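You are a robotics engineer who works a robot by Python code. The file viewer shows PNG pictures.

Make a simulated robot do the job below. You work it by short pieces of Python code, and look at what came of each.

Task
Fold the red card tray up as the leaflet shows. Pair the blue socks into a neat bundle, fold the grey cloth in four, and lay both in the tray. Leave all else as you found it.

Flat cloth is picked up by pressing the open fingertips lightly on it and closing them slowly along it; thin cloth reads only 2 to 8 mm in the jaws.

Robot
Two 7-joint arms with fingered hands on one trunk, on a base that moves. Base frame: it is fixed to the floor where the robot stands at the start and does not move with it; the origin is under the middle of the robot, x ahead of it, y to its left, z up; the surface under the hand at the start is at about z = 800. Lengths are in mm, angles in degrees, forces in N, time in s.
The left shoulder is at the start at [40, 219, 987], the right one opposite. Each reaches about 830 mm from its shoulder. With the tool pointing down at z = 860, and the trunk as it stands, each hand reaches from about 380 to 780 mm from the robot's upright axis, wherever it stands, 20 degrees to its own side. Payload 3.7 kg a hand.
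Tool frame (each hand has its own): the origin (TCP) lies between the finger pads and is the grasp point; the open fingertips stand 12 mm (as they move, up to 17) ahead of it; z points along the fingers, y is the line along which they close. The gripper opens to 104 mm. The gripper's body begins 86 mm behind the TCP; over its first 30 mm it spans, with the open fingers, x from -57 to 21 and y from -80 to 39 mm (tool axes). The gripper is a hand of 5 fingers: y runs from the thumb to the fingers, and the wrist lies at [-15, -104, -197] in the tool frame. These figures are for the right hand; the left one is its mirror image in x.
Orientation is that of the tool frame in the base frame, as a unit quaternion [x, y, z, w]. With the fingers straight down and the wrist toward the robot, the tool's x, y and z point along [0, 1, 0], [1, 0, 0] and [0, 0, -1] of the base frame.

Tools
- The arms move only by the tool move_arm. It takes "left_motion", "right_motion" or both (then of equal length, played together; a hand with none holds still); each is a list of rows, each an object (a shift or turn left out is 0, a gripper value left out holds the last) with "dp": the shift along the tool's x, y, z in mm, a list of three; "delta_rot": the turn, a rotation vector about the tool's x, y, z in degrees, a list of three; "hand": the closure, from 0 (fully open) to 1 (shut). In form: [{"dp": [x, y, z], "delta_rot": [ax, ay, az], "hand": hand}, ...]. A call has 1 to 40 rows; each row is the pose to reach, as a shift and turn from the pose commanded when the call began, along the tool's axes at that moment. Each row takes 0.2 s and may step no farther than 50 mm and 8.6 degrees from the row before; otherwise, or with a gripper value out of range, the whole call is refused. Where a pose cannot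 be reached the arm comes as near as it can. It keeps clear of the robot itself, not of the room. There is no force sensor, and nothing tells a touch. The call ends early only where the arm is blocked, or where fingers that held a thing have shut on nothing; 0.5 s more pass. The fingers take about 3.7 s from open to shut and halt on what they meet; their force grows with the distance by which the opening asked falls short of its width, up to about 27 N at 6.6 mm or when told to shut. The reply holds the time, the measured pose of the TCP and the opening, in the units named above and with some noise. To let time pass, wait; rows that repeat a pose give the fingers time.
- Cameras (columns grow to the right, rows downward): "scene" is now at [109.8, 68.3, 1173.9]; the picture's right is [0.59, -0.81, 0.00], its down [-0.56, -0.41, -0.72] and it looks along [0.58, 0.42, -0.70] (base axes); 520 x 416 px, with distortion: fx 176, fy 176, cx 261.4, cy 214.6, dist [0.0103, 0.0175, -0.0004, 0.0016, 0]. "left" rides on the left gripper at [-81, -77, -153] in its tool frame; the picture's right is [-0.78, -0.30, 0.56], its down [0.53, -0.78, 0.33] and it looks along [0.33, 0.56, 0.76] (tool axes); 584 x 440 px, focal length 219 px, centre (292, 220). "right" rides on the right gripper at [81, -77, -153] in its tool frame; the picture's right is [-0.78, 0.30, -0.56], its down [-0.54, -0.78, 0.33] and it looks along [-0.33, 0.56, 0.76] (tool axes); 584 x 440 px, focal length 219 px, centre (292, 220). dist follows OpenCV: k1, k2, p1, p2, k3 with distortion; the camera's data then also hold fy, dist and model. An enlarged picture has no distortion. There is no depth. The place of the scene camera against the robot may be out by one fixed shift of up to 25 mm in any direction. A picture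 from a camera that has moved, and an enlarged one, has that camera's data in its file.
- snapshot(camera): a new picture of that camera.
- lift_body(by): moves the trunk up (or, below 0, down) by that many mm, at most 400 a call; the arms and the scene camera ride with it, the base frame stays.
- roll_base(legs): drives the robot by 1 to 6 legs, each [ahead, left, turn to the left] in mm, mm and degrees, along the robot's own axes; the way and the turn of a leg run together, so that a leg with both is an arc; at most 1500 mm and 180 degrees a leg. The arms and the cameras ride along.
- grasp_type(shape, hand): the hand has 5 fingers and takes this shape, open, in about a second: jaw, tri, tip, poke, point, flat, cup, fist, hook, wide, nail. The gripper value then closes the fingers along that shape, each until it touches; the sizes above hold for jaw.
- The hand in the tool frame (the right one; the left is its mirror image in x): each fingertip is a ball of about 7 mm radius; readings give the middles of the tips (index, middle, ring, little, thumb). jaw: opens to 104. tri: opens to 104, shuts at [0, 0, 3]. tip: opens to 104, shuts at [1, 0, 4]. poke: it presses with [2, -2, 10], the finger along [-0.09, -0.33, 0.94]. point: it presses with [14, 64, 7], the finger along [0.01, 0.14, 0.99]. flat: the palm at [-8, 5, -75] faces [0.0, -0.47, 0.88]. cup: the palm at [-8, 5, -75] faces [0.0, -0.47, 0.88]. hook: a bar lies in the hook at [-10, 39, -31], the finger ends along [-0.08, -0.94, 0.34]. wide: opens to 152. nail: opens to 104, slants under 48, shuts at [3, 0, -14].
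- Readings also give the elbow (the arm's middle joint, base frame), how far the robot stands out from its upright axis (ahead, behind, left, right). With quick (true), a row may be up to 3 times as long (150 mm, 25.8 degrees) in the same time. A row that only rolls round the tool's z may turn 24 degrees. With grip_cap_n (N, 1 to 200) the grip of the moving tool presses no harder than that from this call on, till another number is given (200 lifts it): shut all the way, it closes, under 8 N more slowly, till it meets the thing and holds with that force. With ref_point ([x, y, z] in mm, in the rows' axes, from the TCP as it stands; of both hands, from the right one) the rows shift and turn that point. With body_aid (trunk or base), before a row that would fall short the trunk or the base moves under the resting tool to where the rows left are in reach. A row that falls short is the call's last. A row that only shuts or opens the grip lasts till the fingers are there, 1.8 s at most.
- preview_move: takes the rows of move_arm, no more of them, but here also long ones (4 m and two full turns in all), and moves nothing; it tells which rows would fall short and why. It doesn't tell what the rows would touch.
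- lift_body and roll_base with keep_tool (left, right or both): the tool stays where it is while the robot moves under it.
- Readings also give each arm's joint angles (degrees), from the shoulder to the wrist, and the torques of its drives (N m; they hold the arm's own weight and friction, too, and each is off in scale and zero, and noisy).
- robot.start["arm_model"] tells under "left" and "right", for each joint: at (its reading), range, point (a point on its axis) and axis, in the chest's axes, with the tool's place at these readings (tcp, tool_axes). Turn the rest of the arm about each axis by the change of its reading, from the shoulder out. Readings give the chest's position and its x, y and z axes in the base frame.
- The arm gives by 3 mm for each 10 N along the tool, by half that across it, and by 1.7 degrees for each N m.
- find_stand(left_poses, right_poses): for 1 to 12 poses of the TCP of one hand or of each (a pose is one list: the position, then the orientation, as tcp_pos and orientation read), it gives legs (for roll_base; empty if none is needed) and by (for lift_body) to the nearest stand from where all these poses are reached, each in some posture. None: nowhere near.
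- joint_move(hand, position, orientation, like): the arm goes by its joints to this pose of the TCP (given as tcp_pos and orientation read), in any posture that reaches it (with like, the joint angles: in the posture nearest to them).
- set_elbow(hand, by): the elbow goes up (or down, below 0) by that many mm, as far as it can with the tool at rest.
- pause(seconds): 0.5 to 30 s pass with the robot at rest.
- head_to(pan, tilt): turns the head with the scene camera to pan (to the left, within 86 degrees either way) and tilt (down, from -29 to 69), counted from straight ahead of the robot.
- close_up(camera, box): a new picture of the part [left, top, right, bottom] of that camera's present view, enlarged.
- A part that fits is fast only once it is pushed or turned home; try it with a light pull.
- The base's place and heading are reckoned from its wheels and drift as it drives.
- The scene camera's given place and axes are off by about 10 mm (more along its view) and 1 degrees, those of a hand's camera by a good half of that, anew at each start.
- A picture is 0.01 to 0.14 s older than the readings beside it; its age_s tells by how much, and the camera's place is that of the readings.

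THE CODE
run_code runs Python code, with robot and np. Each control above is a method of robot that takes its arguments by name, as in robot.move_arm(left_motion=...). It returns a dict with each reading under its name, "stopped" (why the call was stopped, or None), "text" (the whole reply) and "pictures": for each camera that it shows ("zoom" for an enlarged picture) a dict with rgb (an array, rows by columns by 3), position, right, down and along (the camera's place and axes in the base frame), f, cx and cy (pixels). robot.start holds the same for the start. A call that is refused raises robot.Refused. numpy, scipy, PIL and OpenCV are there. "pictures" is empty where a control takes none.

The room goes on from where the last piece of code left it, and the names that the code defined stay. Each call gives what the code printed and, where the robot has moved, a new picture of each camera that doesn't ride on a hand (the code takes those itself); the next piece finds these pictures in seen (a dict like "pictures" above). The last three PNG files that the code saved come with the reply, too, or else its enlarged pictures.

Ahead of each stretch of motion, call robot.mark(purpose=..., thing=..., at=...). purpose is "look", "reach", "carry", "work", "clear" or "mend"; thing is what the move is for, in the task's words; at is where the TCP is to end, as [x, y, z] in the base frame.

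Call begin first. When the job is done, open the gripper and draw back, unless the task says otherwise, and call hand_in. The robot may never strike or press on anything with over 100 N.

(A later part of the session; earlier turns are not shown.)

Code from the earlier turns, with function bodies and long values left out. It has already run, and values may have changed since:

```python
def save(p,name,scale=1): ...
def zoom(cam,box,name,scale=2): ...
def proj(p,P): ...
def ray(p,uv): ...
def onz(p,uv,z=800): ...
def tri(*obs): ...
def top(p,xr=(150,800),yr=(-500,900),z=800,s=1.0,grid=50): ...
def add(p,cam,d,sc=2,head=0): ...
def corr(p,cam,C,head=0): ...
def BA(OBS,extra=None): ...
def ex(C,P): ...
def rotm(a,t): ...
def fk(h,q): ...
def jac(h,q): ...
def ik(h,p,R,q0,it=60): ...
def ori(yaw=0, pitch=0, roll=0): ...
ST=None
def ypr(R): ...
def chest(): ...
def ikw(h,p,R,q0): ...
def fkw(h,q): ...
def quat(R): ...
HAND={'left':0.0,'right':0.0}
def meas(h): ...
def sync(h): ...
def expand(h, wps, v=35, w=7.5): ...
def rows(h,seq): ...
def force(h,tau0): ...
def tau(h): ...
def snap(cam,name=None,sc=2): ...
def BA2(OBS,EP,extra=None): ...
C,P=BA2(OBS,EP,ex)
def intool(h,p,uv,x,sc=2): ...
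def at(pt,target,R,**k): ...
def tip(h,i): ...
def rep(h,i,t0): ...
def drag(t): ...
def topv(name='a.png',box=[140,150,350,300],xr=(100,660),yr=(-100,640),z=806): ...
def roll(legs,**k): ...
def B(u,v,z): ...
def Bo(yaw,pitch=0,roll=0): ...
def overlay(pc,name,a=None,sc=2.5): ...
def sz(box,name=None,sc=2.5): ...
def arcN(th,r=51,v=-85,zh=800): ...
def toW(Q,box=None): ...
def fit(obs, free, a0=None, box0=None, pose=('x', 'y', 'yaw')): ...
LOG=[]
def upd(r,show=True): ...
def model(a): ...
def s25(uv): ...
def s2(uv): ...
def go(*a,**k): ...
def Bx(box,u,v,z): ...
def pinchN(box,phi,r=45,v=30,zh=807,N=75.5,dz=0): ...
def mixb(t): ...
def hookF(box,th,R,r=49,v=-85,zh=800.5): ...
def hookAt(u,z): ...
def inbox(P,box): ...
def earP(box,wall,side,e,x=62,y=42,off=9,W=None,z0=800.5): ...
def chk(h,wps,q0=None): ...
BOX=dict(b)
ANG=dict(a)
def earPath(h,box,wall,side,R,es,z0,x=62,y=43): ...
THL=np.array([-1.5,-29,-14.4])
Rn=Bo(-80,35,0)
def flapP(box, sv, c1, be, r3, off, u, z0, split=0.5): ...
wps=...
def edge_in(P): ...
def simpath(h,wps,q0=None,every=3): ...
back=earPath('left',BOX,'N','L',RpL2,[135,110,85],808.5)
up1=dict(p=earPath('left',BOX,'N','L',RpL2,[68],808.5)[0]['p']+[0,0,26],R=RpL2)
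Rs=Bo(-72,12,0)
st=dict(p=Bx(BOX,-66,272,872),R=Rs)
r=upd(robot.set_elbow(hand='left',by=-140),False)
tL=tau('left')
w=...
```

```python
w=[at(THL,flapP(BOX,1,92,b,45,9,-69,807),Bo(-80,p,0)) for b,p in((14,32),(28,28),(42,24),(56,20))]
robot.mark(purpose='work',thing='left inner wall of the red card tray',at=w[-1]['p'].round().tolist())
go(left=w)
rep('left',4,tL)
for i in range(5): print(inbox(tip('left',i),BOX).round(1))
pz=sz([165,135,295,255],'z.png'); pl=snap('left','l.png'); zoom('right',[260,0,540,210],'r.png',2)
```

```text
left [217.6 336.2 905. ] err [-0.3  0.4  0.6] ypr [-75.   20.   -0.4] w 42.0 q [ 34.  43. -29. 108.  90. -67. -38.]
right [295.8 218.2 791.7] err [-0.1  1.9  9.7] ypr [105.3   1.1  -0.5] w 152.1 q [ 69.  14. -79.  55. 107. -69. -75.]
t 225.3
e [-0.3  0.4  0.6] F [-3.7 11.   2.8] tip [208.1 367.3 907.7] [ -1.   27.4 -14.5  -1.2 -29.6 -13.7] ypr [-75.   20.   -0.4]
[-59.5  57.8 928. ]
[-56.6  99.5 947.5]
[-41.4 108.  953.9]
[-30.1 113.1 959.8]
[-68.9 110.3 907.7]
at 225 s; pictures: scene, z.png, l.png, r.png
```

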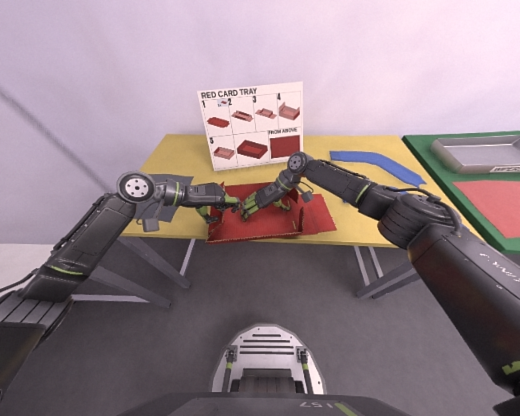

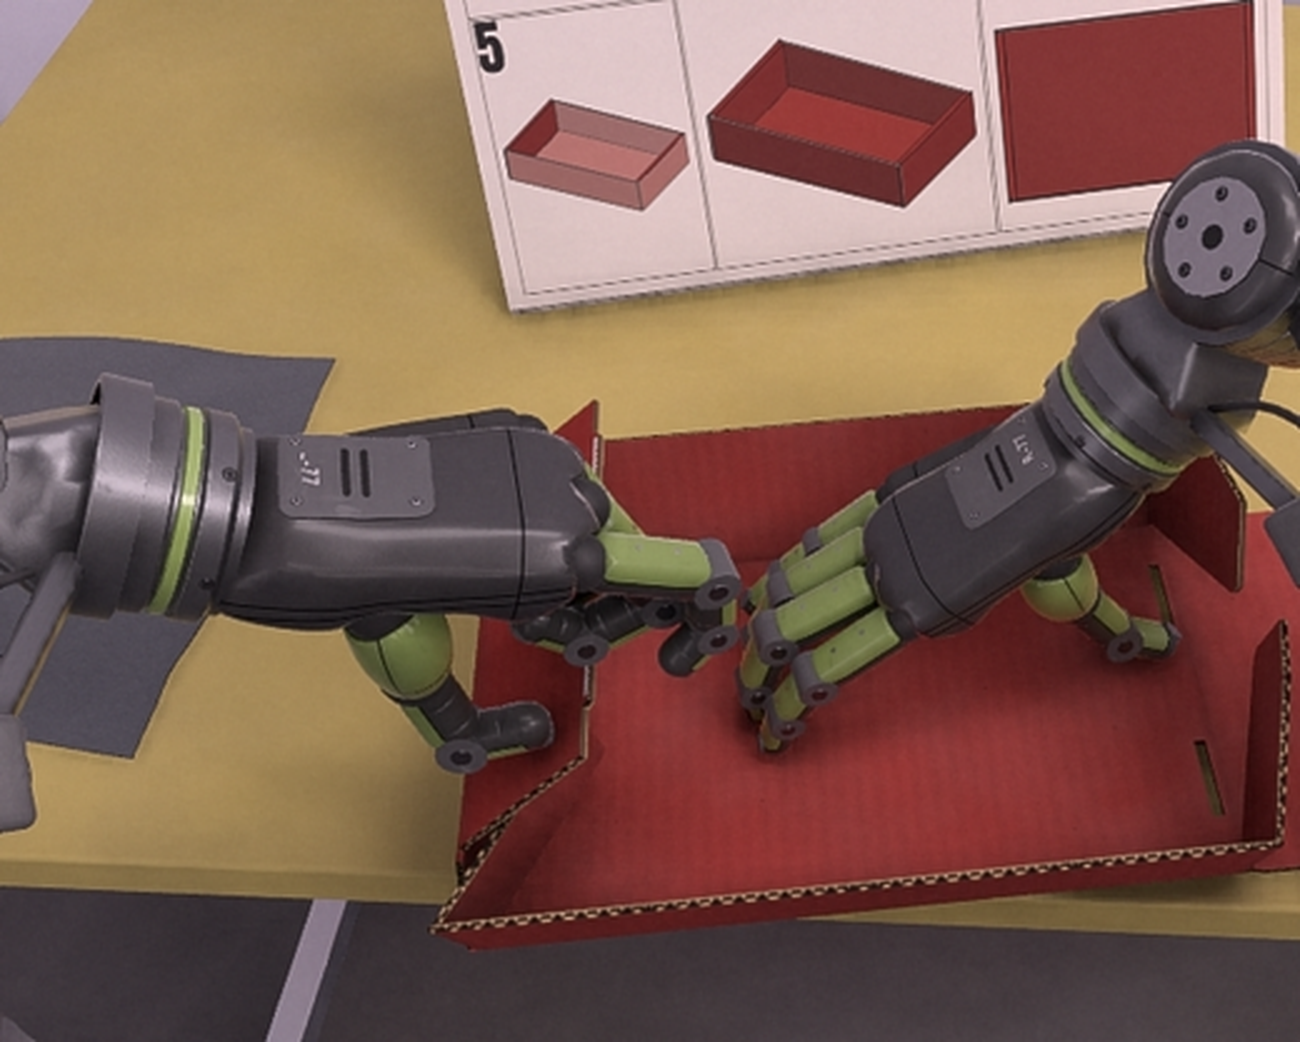

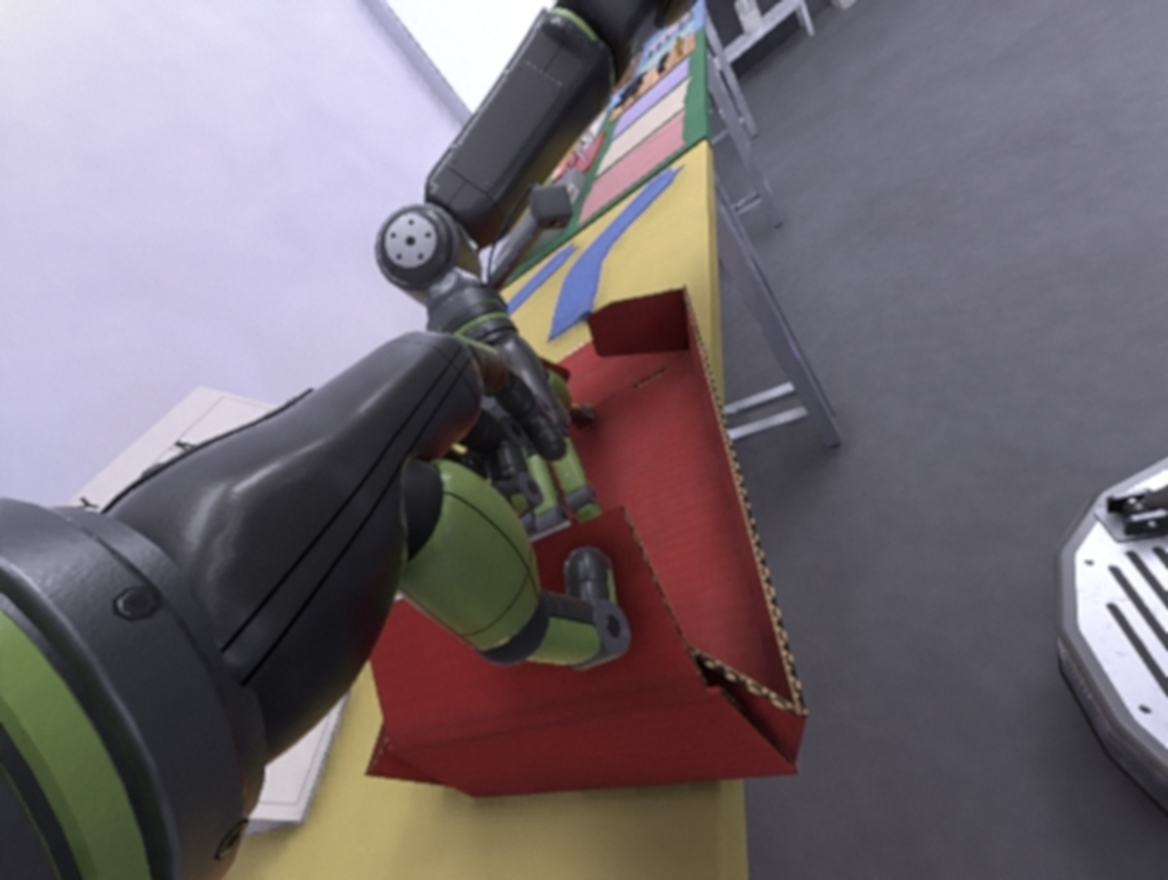

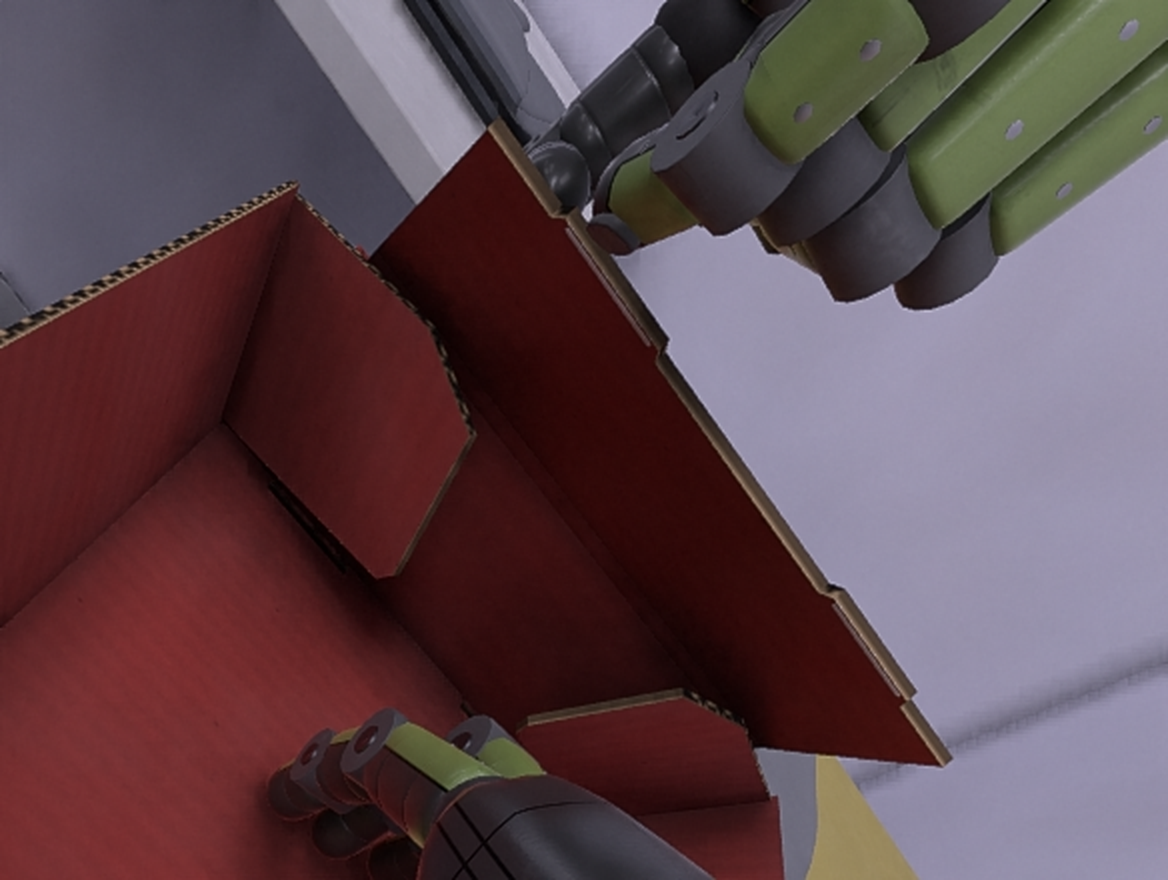

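```python
prz=corr(zoom('right',[260,0,540,210],'r.png',2),'right',C); plc=corr(pl,'left',C)
obs=[(pz,2.5,{('iL',3):(584,757),('iL',2):(598,401),('N',2):(433,930),('N',3):(1279,845),('slotRn',0):(1197,742),('slotRn',1):(1216,814),('slotRf',1):(1149,566),('eNR',3):(1283,622)}),
(prz,2,{('iL',3):(494,125),('iL',2):(946,762),('N',2):(295,183),('eNL',3):(474,433),('eNL',2):(398,575),('eFL',3):(683,692),('eFL',2):(525,723),('F',2):(777,798),('floor',3):(224,420)}),
(plc,2,{('L',3):(710,685),('L',2):(367,773),('iL',3):(624,508),('N',2):(806,713),('floor',3):(797,772),('floor',2):(475,796)})]
b,a=fit(obs,['N','F','eNL','eFL','eNR','L','sL','iL'],a0=dict(ANG,eNL=115,eFL=115,L=100,sL=20,iL=20),box0=BOX,pose=('x','y','yaw','z'))
M=model(a)
for k in('eNL','eFL','L','sL','iL'): print(k,M[k].round(0).tolist())
```

```text
rms px 7.12 {'c': [287.5, 262.5], 'yaw': 4.9, 'z': 803.9} {'N': 67.2, 'eNL': 121.8, 'eNR': 78.8, 'leaf': 0.0, 'F': 65.9, 'eFL': 123.9, 'eFR': 77.6, 'L': 100.9, 'sL': 3.3, 'iL': 38.2}
eNL [[-93.0, 146.0, 2.0], [-28.0, 102.0, 30.0], [-26.0, 100.0, 34.0], [-41.0, 100.0, 70.0], [-65.0, 113.0, 73.0], [-116.0, 146.0, 56.0]]
eFL [[93.0, 146.0, 2.0], [30.0, 100.0, 30.0], [29.0, 97.0, 35.0], [44.0, 97.0, 70.0], [68.0, 111.0, 73.0], [117.0, 146.0, 56.0]]
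L [[-94.0, 148.0, 0.0], [94.0, 148.0, 0.0], [94.0, 137.0, 62.0], [-94.0, 137.0, 62.0]]
sL [[-90.0, 137.0, 62.0], [90.0, 137.0, 62.0], [89.0, 135.0, 69.0], [-89.0, 135.0, 69.0]]
iL [[-89.0, 135.0, 69.0], [89.0, 135.0, 69.0], [86.0, 86.0, 106.0], [-86.0, 86.0, 106.0]]
at 225 s; pictures: r.png
```

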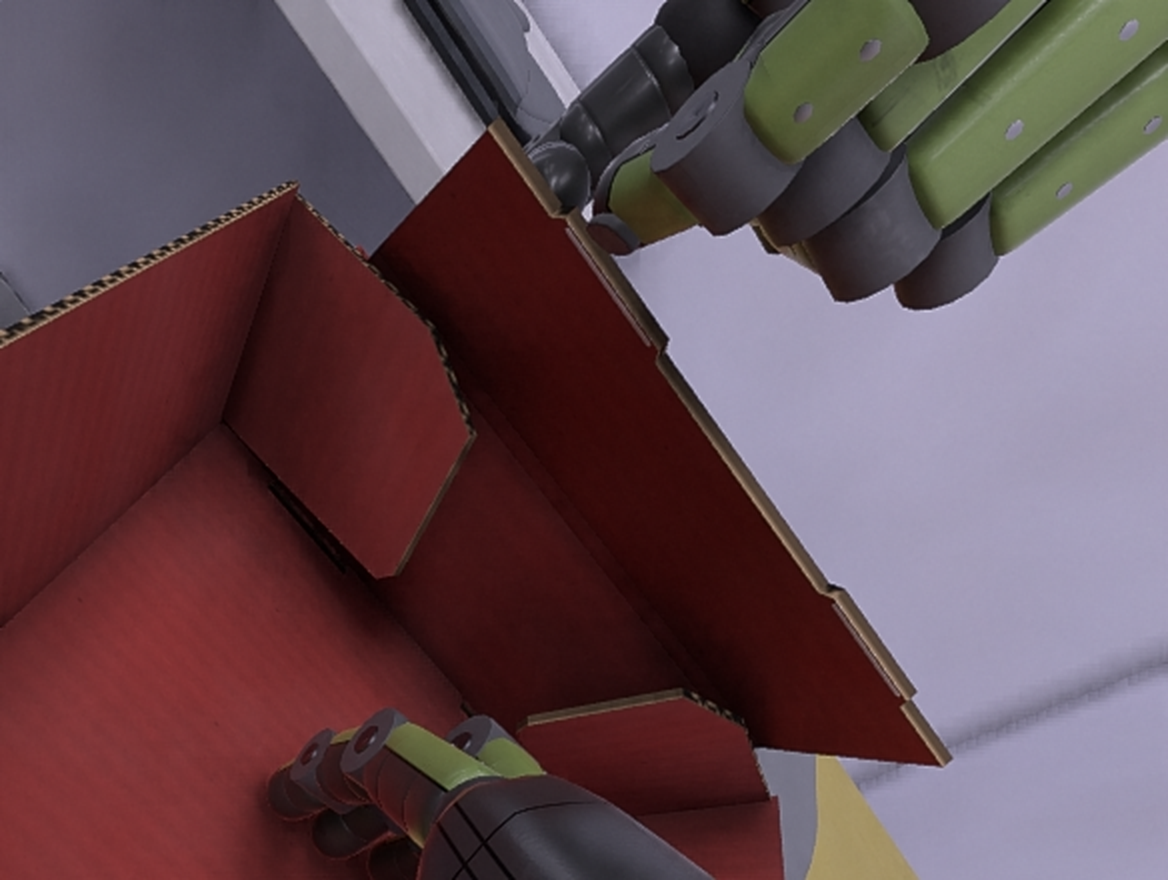

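```python
w=[dict(at(THL,Bx(BOX,-69,v,807+h),Bo(-80,p,0)),n=2) for v,h,p in((110,90,12),(108,80,4))]
robot.mark(purpose='work',thing='left inner wall of the red card tray',at=w[-1]['p'].round().tolist())
go(left=w)
rep('left',4,tL)
for i in range(5): print(inbox(tip('left',i),BOX).round(1))
pz=sz([165,135,295,255],'z.png'); pl=snap('left','l.png'); prz=corr(zoom('right',[260,0,540,210],'r.png',2),'right',C)
```

```text
left [217.1 336.  878.7] err [-0.4 -0.6  4. ] ypr [-74.9   4.   -0.1] w 41.4 q [ 43.  40. -39. 107.  79. -77. -28.]
right [295.6 218.  791.7] err [-0.3  1.7  9.7] ypr [105.4   1.1  -0.5] w 152.1 q [ 69.  14. -79.  54. 107. -69. -75.]
t 226.5
e [-0.4 -0.6  4. ] F [-2.3  6.8  6.6] tip [208.3 362.6 892. ] [ -1.   27.4 -14.5  -1.6 -27.  -15.2] ypr [-74.9   4.   -0.1]
[-59.2  52.2 895.1]
[-55.3  87.  925.1]
[-39.8  93.6 932.9]
[-28.3  96.9 939.5]
[-69.1 105.6 892. ]
at 226 s; pictures: scene, z.png, l.png, r.png
```

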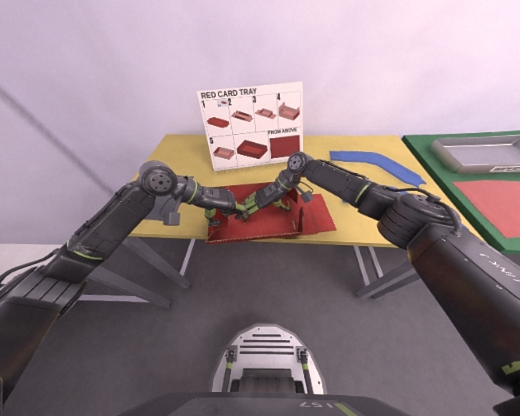

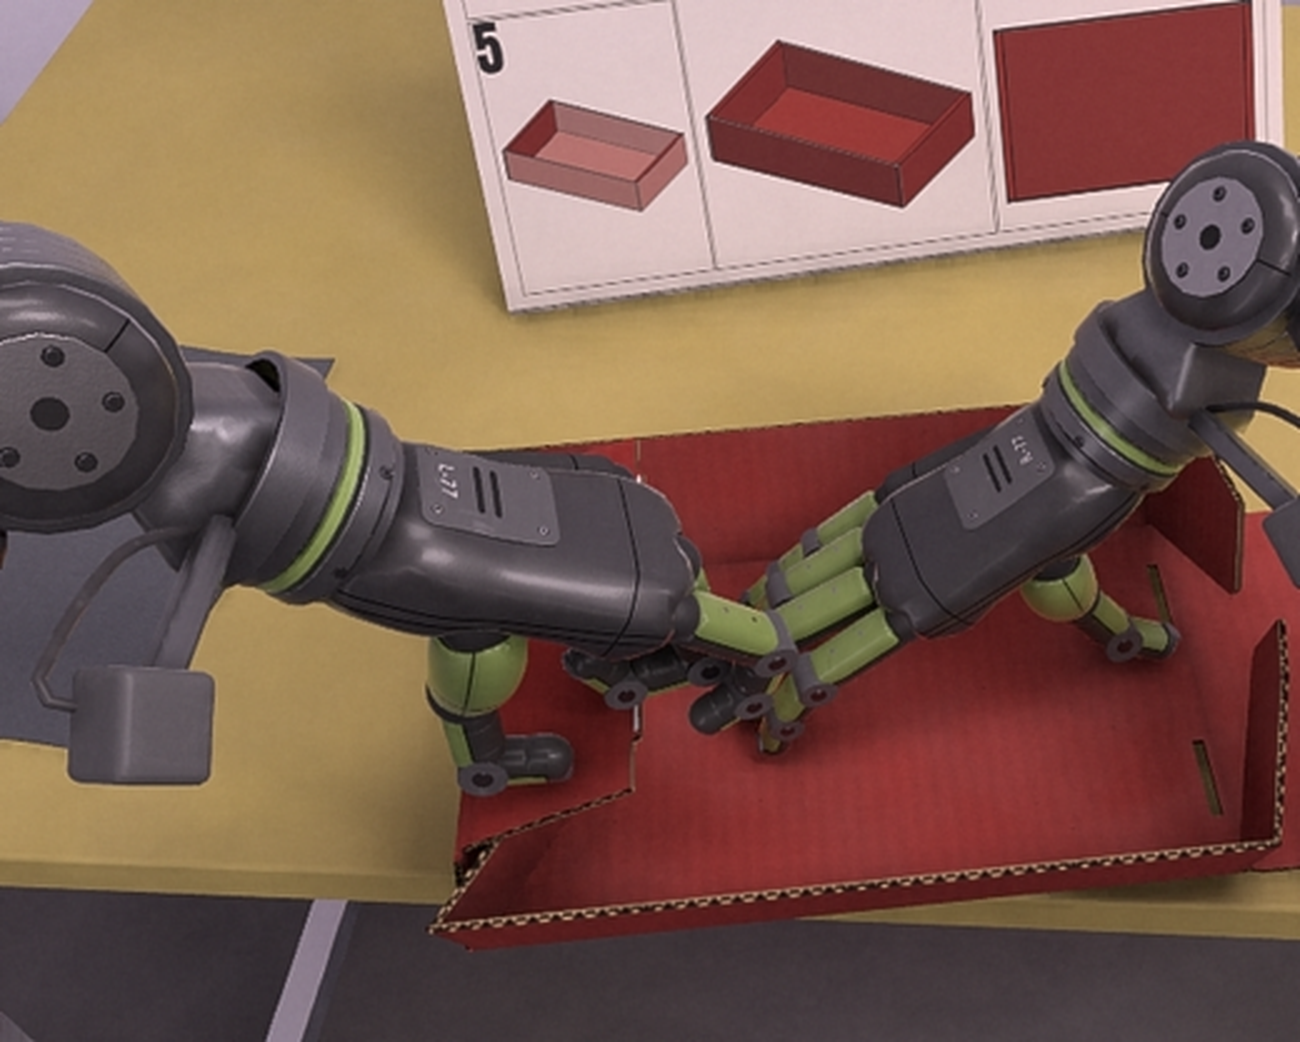

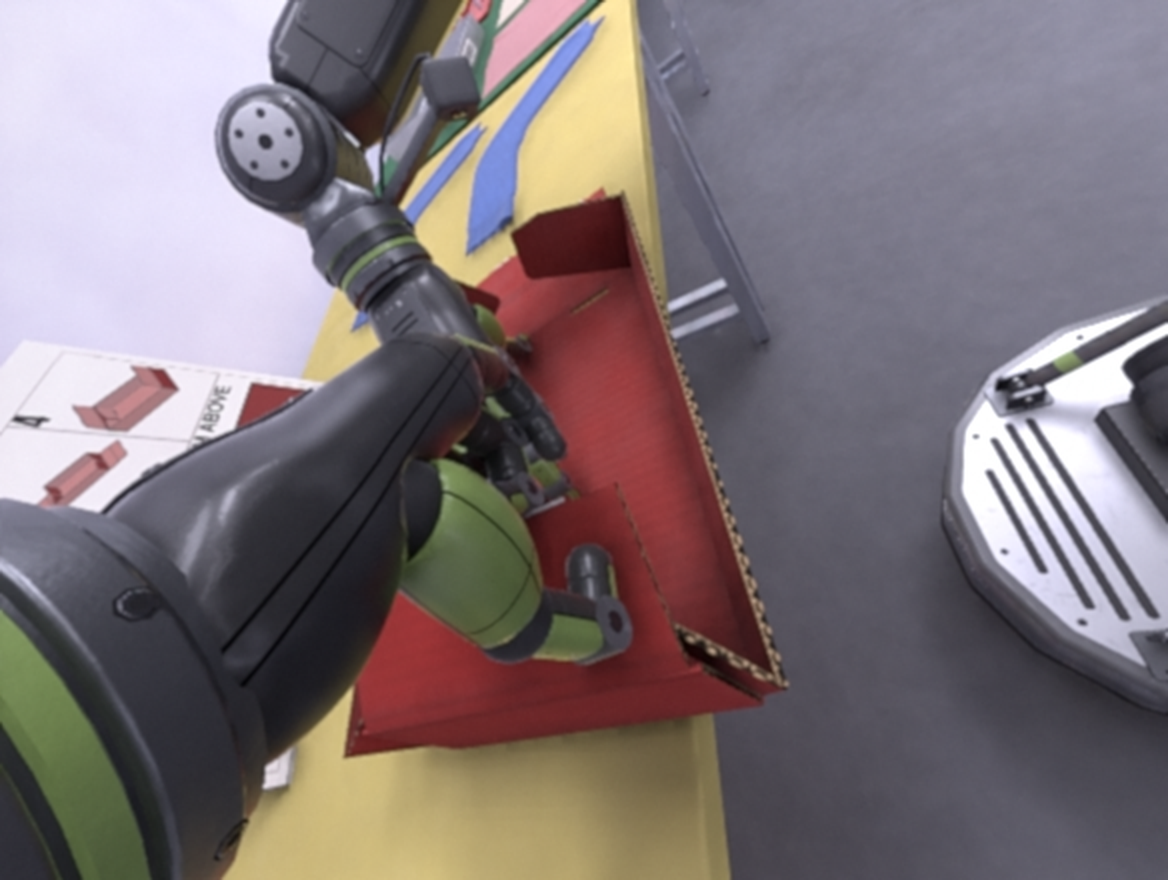

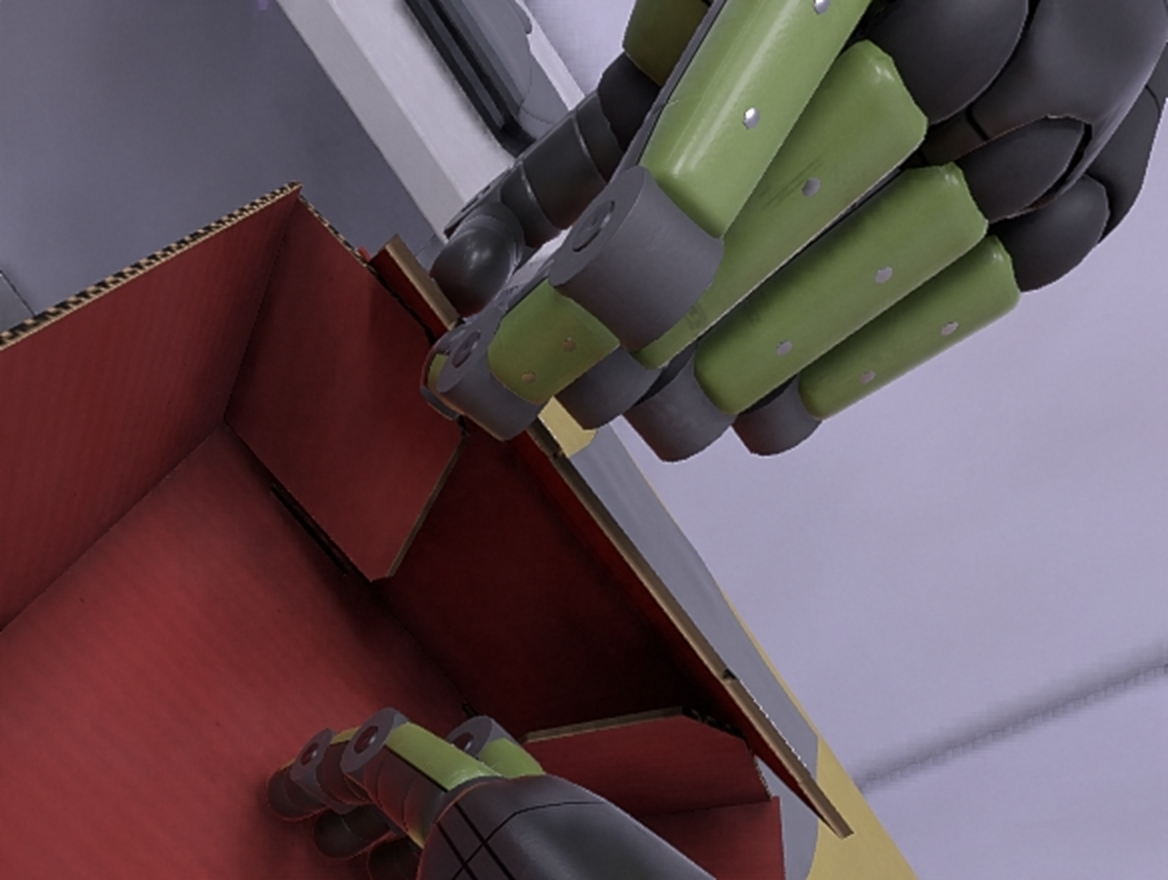

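```python
seen_=set()
for r in LOG:
    for h in('left','right'):
        if r.get(h+'_shape')=='jaw' and h+'_fingertips' in r:
            k=(h,round(r[h+'_width']/6))
            if k not in seen_: seen_.add(k); print(h,r[h+'_width'],r[h+'_fingertips'])
Rj=Bo(-90,35,0)
w=[at(THL,Bx(BOX,-69,v,807+h),Bo(y,p,0)) for v,h,p,y in((116,98,11,-80),(138,110,18,-81),(170,113,25,-82),(203,108,31,-83),(232,108,35,-85))]
w+=[dict(p=Bx(BOX,-14,270,807+108),R=Rj)]
robot.mark(purpose='reach',thing='left inner wall of the red card tray',at=w[-1]['p'].round().tolist())
go(left=w)
upd(robot.grasp_type(shape='jaw',hand='left'),False); HAND['left']=0; sync('left')
for i in range(5): print(inbox(tip('left',i),BOX).round(1))
pz=sz([145,135,275,255],'z.png'); pl=snap('left','l.png'); prz=corr(zoom('right',[260,0,540,210],'r.png',2),'right',C)
```

```text
left [248.7 531.2 914.9] err [ 0.3 -0.1 -0.1] ypr [-84.8  35.2  -0.3] w 42.0 q [ 38.  48. -16.  66. 121. -96. -81.]
right [296.  218.1 792. ] err [ 0.1  1.8 10. ] ypr [105.4   1.2  -0.5] w 151.5 q [ 69.  14. -79.  55. 107. -69. -75.]
t 228.6
[-20.1 221.3 945.5]
[ -2.7 224.4 942. ]
[ 13.9 226.3 942.5]
[ 29.7 238.3 955.1]
[-14.5 315.3 880.5]
at 230 s; pictures: scene, z.png, l.png, r.png
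```

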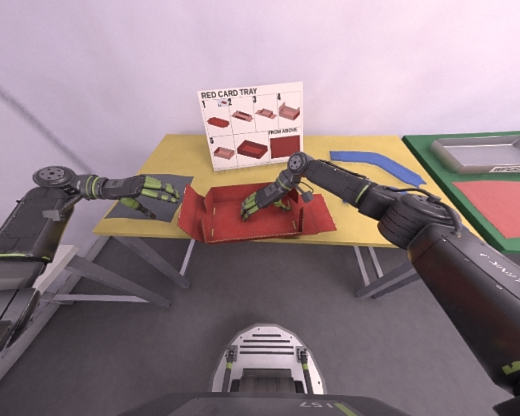

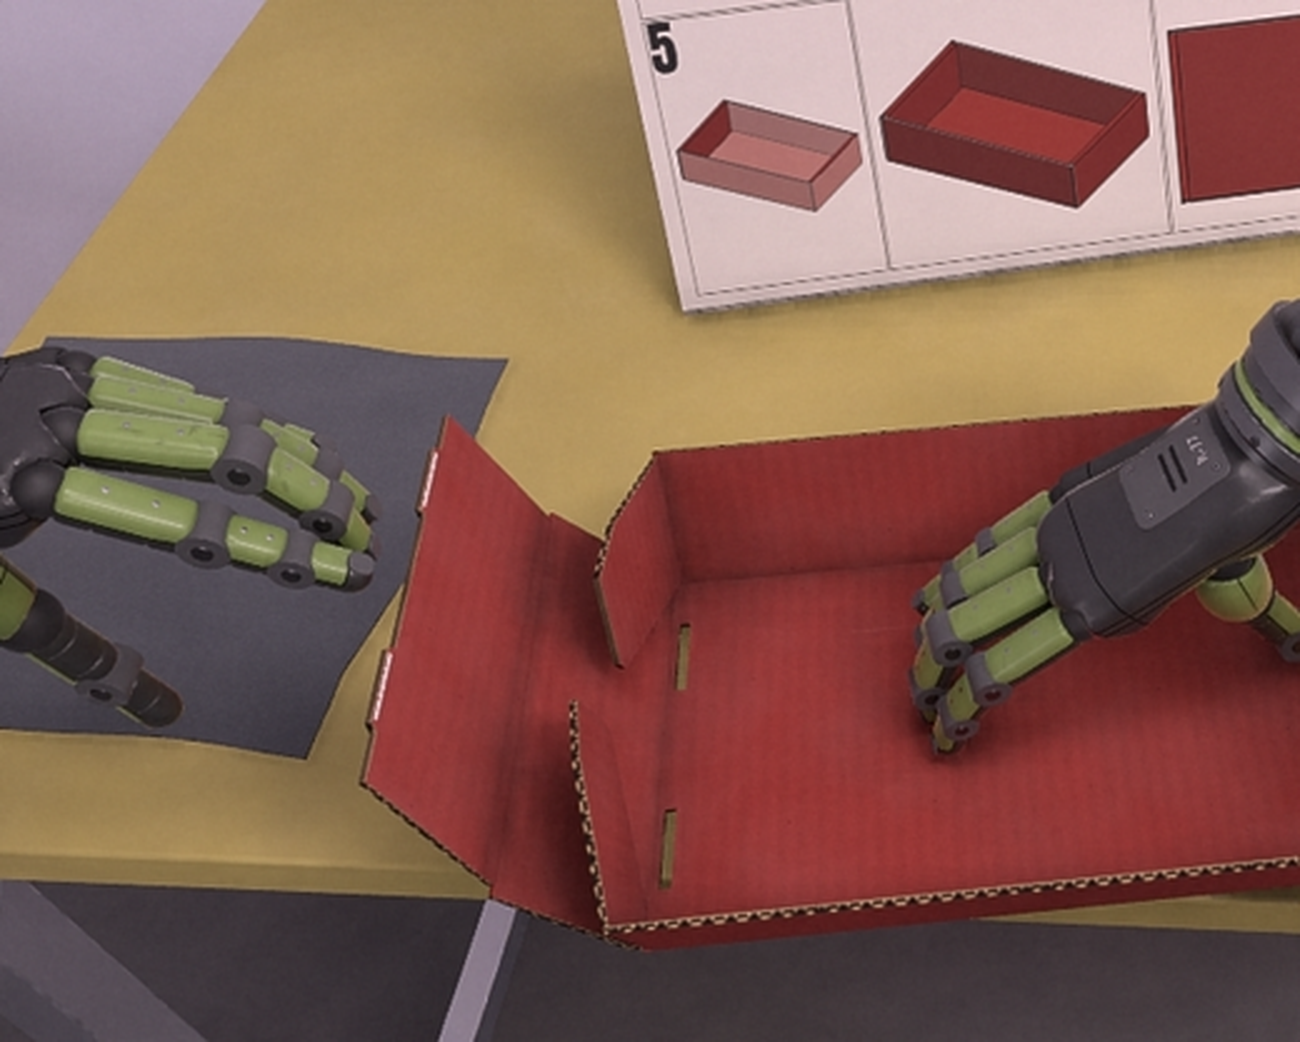

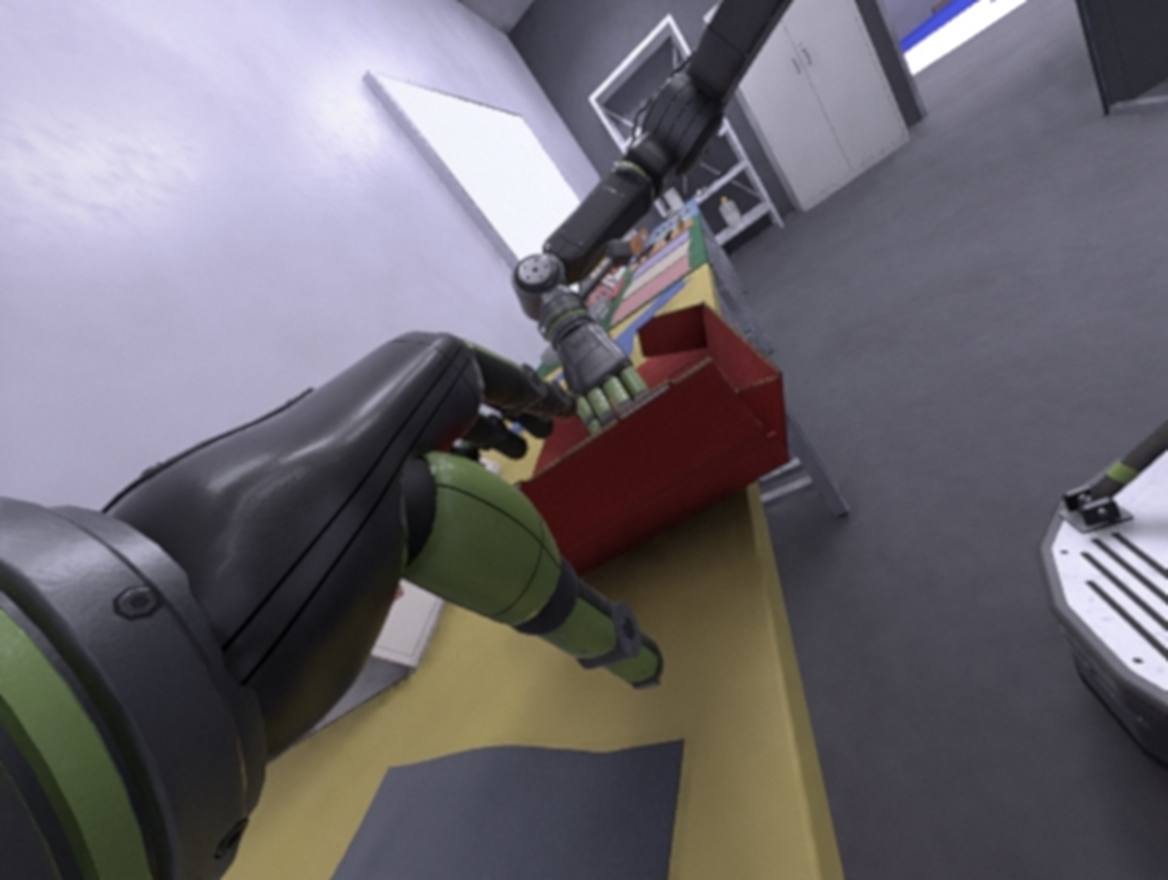

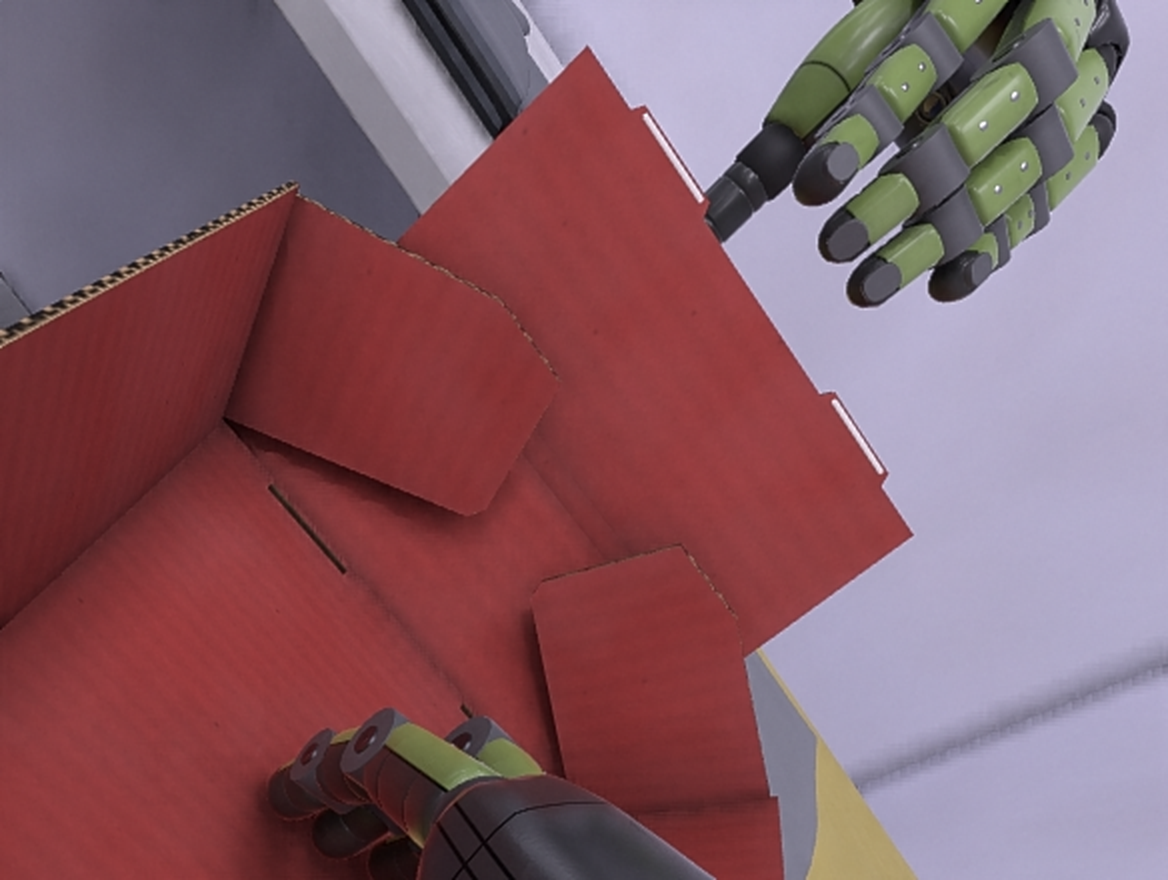

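```python
plc=corr(pl,'left',C)
obs=[(pz,2.5,{('iL',3):(362,781),('iL',2):(446,416),('N',2):(605,932),('F',2):(654,453),('L',3):(491,897),('L',2):(552,514),('slotLn',0):(676,811),('slotLn',1):(671,887),('slotLf',1):(690,624),('slotLf',0):(687,689),('eNL',3):(574,702),('eFL',3):(596,575)}),
(prz,2,{('iL',3):(587,47),('iL',2):(912,535),('N',2):(295,183),('eNL',3):(558,377),('eNL',2):(484,510),('eFL',3):(683,546),('eFL',2):(540,583),('F',2):(777,798),('floor',3):(224,420)})]
b,a=fit(obs,['N','F','eNL','eFL','L','sL','iL'],a0=dict(ANG,eNL=80,eFL=80,L=50,sL=15,iL=15),box0=BOX,pose=('x','y','yaw','z'))
M=model(a)
for k in('eNL','eFL','L','sL','iL'): print(k,M[k].round(0).tolist())
# left arm against camera frame: middle fingertip and thumb
print(tri((pz,np.array([358,570])/2.5),(prz,np.array([828,176])/2)),tip('left',0))
print(ST['left_fingertips'])
```

```text
rms px 5.34 {'c': [287.1, 264.3], 'yaw': 4.9, 'z': 803.1} {'N': 66.6, 'eNL': 81.7, 'eNR': 77.8, 'leaf': 0.0, 'F': 65.8, 'eFL': 82.9, 'eFR': 77.6, 'L': 49.9, 'sL': 13.0, 'iL': 12.1}
eNL [[-93.0, 146.0, 2.0], [-18.0, 158.0, 35.0], [-15.0, 159.0, 40.0], [-31.0, 159.0, 75.0], [-58.0, 155.0, 76.0], [-116.0, 146.0, 56.0]]
eFL [[93.0, 146.0, 2.0], [18.0, 156.0, 36.0], [16.0, 157.0, 41.0], [32.0, 157.0, 76.0], [59.0, 154.0, 77.0], [117.0, 146.0, 56.0]]
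L [[-94.0, 148.0, 0.0], [94.0, 148.0, 0.0], [94.0, 189.0, 49.0], [-94.0, 189.0, 49.0]]
sL [[-90.0, 189.0, 49.0], [90.0, 189.0, 49.0], [89.0, 193.0, 55.0], [-89.0, 193.0, 55.0]]
iL [[-89.0, 193.0, 55.0], [89.0, 193.0, 55.0], [86.0, 208.0, 114.0], [-86.0, 208.0, 114.0]]
(array([252.7, 475.1, 941.2]), [2.8, 2.8]) [246.7 482.3 945.5]
[[-6.4, 57.0, 2.9], [11.0, 52.4, 3.9], [27.6, 51.2, 2.3], [43.3, 48.6, -15.0], [-0.8, -57.3, 1.8]]
at 230 s; pictures: none, as the robot has not moved
```

```python
def jawF(h,g): return np.array([11 if h=='left' else -11,58-51*g,4+12*g*(1-g)])
def jawT(h,g): return np.array([0,-59+51*g,2.5+12*g*(1-g)])
def rollW(h,box,z0,c1,be,r3,pitch,g,u=-3,off=8.5,**k):
    sv=1 if h=='left' else -1; R=ori(box['yaw']-sv*90,pitch,0)
    w=at(jawF(h,g),flapP(box,sv,c1,be,r3,off,u,z0),R,g=g,**k)
    F=inbox(w['p']+R@jawF(h,g),box)-[0,0,z0]; T=inbox(w['p']+R@jawT(h,g),box)-[0,0,z0]
    gap=(sv*T[1]-148.5)*np.sin(np.radians(c1))-T[2]*np.cos(np.radians(c1))-8.5
    print((c1,be),'F',F[1:].round(0),'T',T[1:].round(0),'thumb gap',gap.round(1)); return w
BOX.update(c=np.array([286.8,263.8]),yaw=5.1)
tL=tau('left')
w=[dict(at(jawF('left',0.12),Bx(BOX,-3,225,807+102),Bo(-90,40,0)),g=0.12,n=3)]
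w+=[rollW('left',BOX,807,*a_) for a_ in((52,25,47,40,0.17),(66,30,48,38,0.22),(78,40,48,35,0.27),(84,52,47,31,0.32),(85,64,46,27,0.37),(83,76,45,23,0.42))]
for x in w[2:]: x['n']=2
robot.mark(purpose='work',thing='left inner wall of the red card tray',at=w[-1]['p'].round().tolist())
go(left=w)
rep('left',1,tL); print(ST['left_fingertips'])
for i in range(5): print((inbox(tip('left',i),BOX)-[0,0,807]).round(1))
pz=sz([165,135,295,255],'z.png'); pl=snap('left','l.png'); prz=corr(zoom('right',[260,0,540,210],'r.png',2),'right',C)
```

```text
(52, 25) F [209. 100.] T [287.  37.] thumb gap 77.5
(66, 30) F [179. 114.] T [254.  57.] thumb gap 65.2
(78, 40) F [146. 115.] T [220.  65.] thumb gap 47.7
(84, 52) F [125. 108.] T [198.  66.] thumb gap 33.7
(85, 64) F [116. 100.] T [187.  66.] thumb gap 24.2
(83, 76) F [114.  93.] T [183.  65.] thumb gap 17.3
left [259.4 413.4 892. ] err [-0.1  1.4 -0.2] ypr [-85.   23.1  -0.1] w 59.7 q [ 40.  42. -26.  84. 106. -81. -65.]
right [295.9 218.3 791.6] err [-0.   2.   9.6] ypr [105.4   0.9  -0.5] w 152.1 q [ 69.  14. -79.  55. 107. -69. -75.]
t 232.9
e [-0.1  1.4 -0.2] F [-2.7  5.6  2.9] tip [272.9 377.8 903.4] [ -5.9  37.3   4.3   1.  -38.3   2.5] ypr [-85.   23.1  -0.1]
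[[-5.9, 37.3, 4.3], [10.3, 38.2, 3.9], [27.5, 36.5, 0.2], [42.9, 40.8, -12.2], [1.0, -38.3, 2.5]]
[-19.9 115.5  95.7]
[ -3.7 114.8  96.4]
[ 13.5 117.7  99.1]
[ 28.9 118.6 112.2]
[-13.  185.7  67.7]
at 233 s; pictures: scene, z.png, l.png, r.png
```

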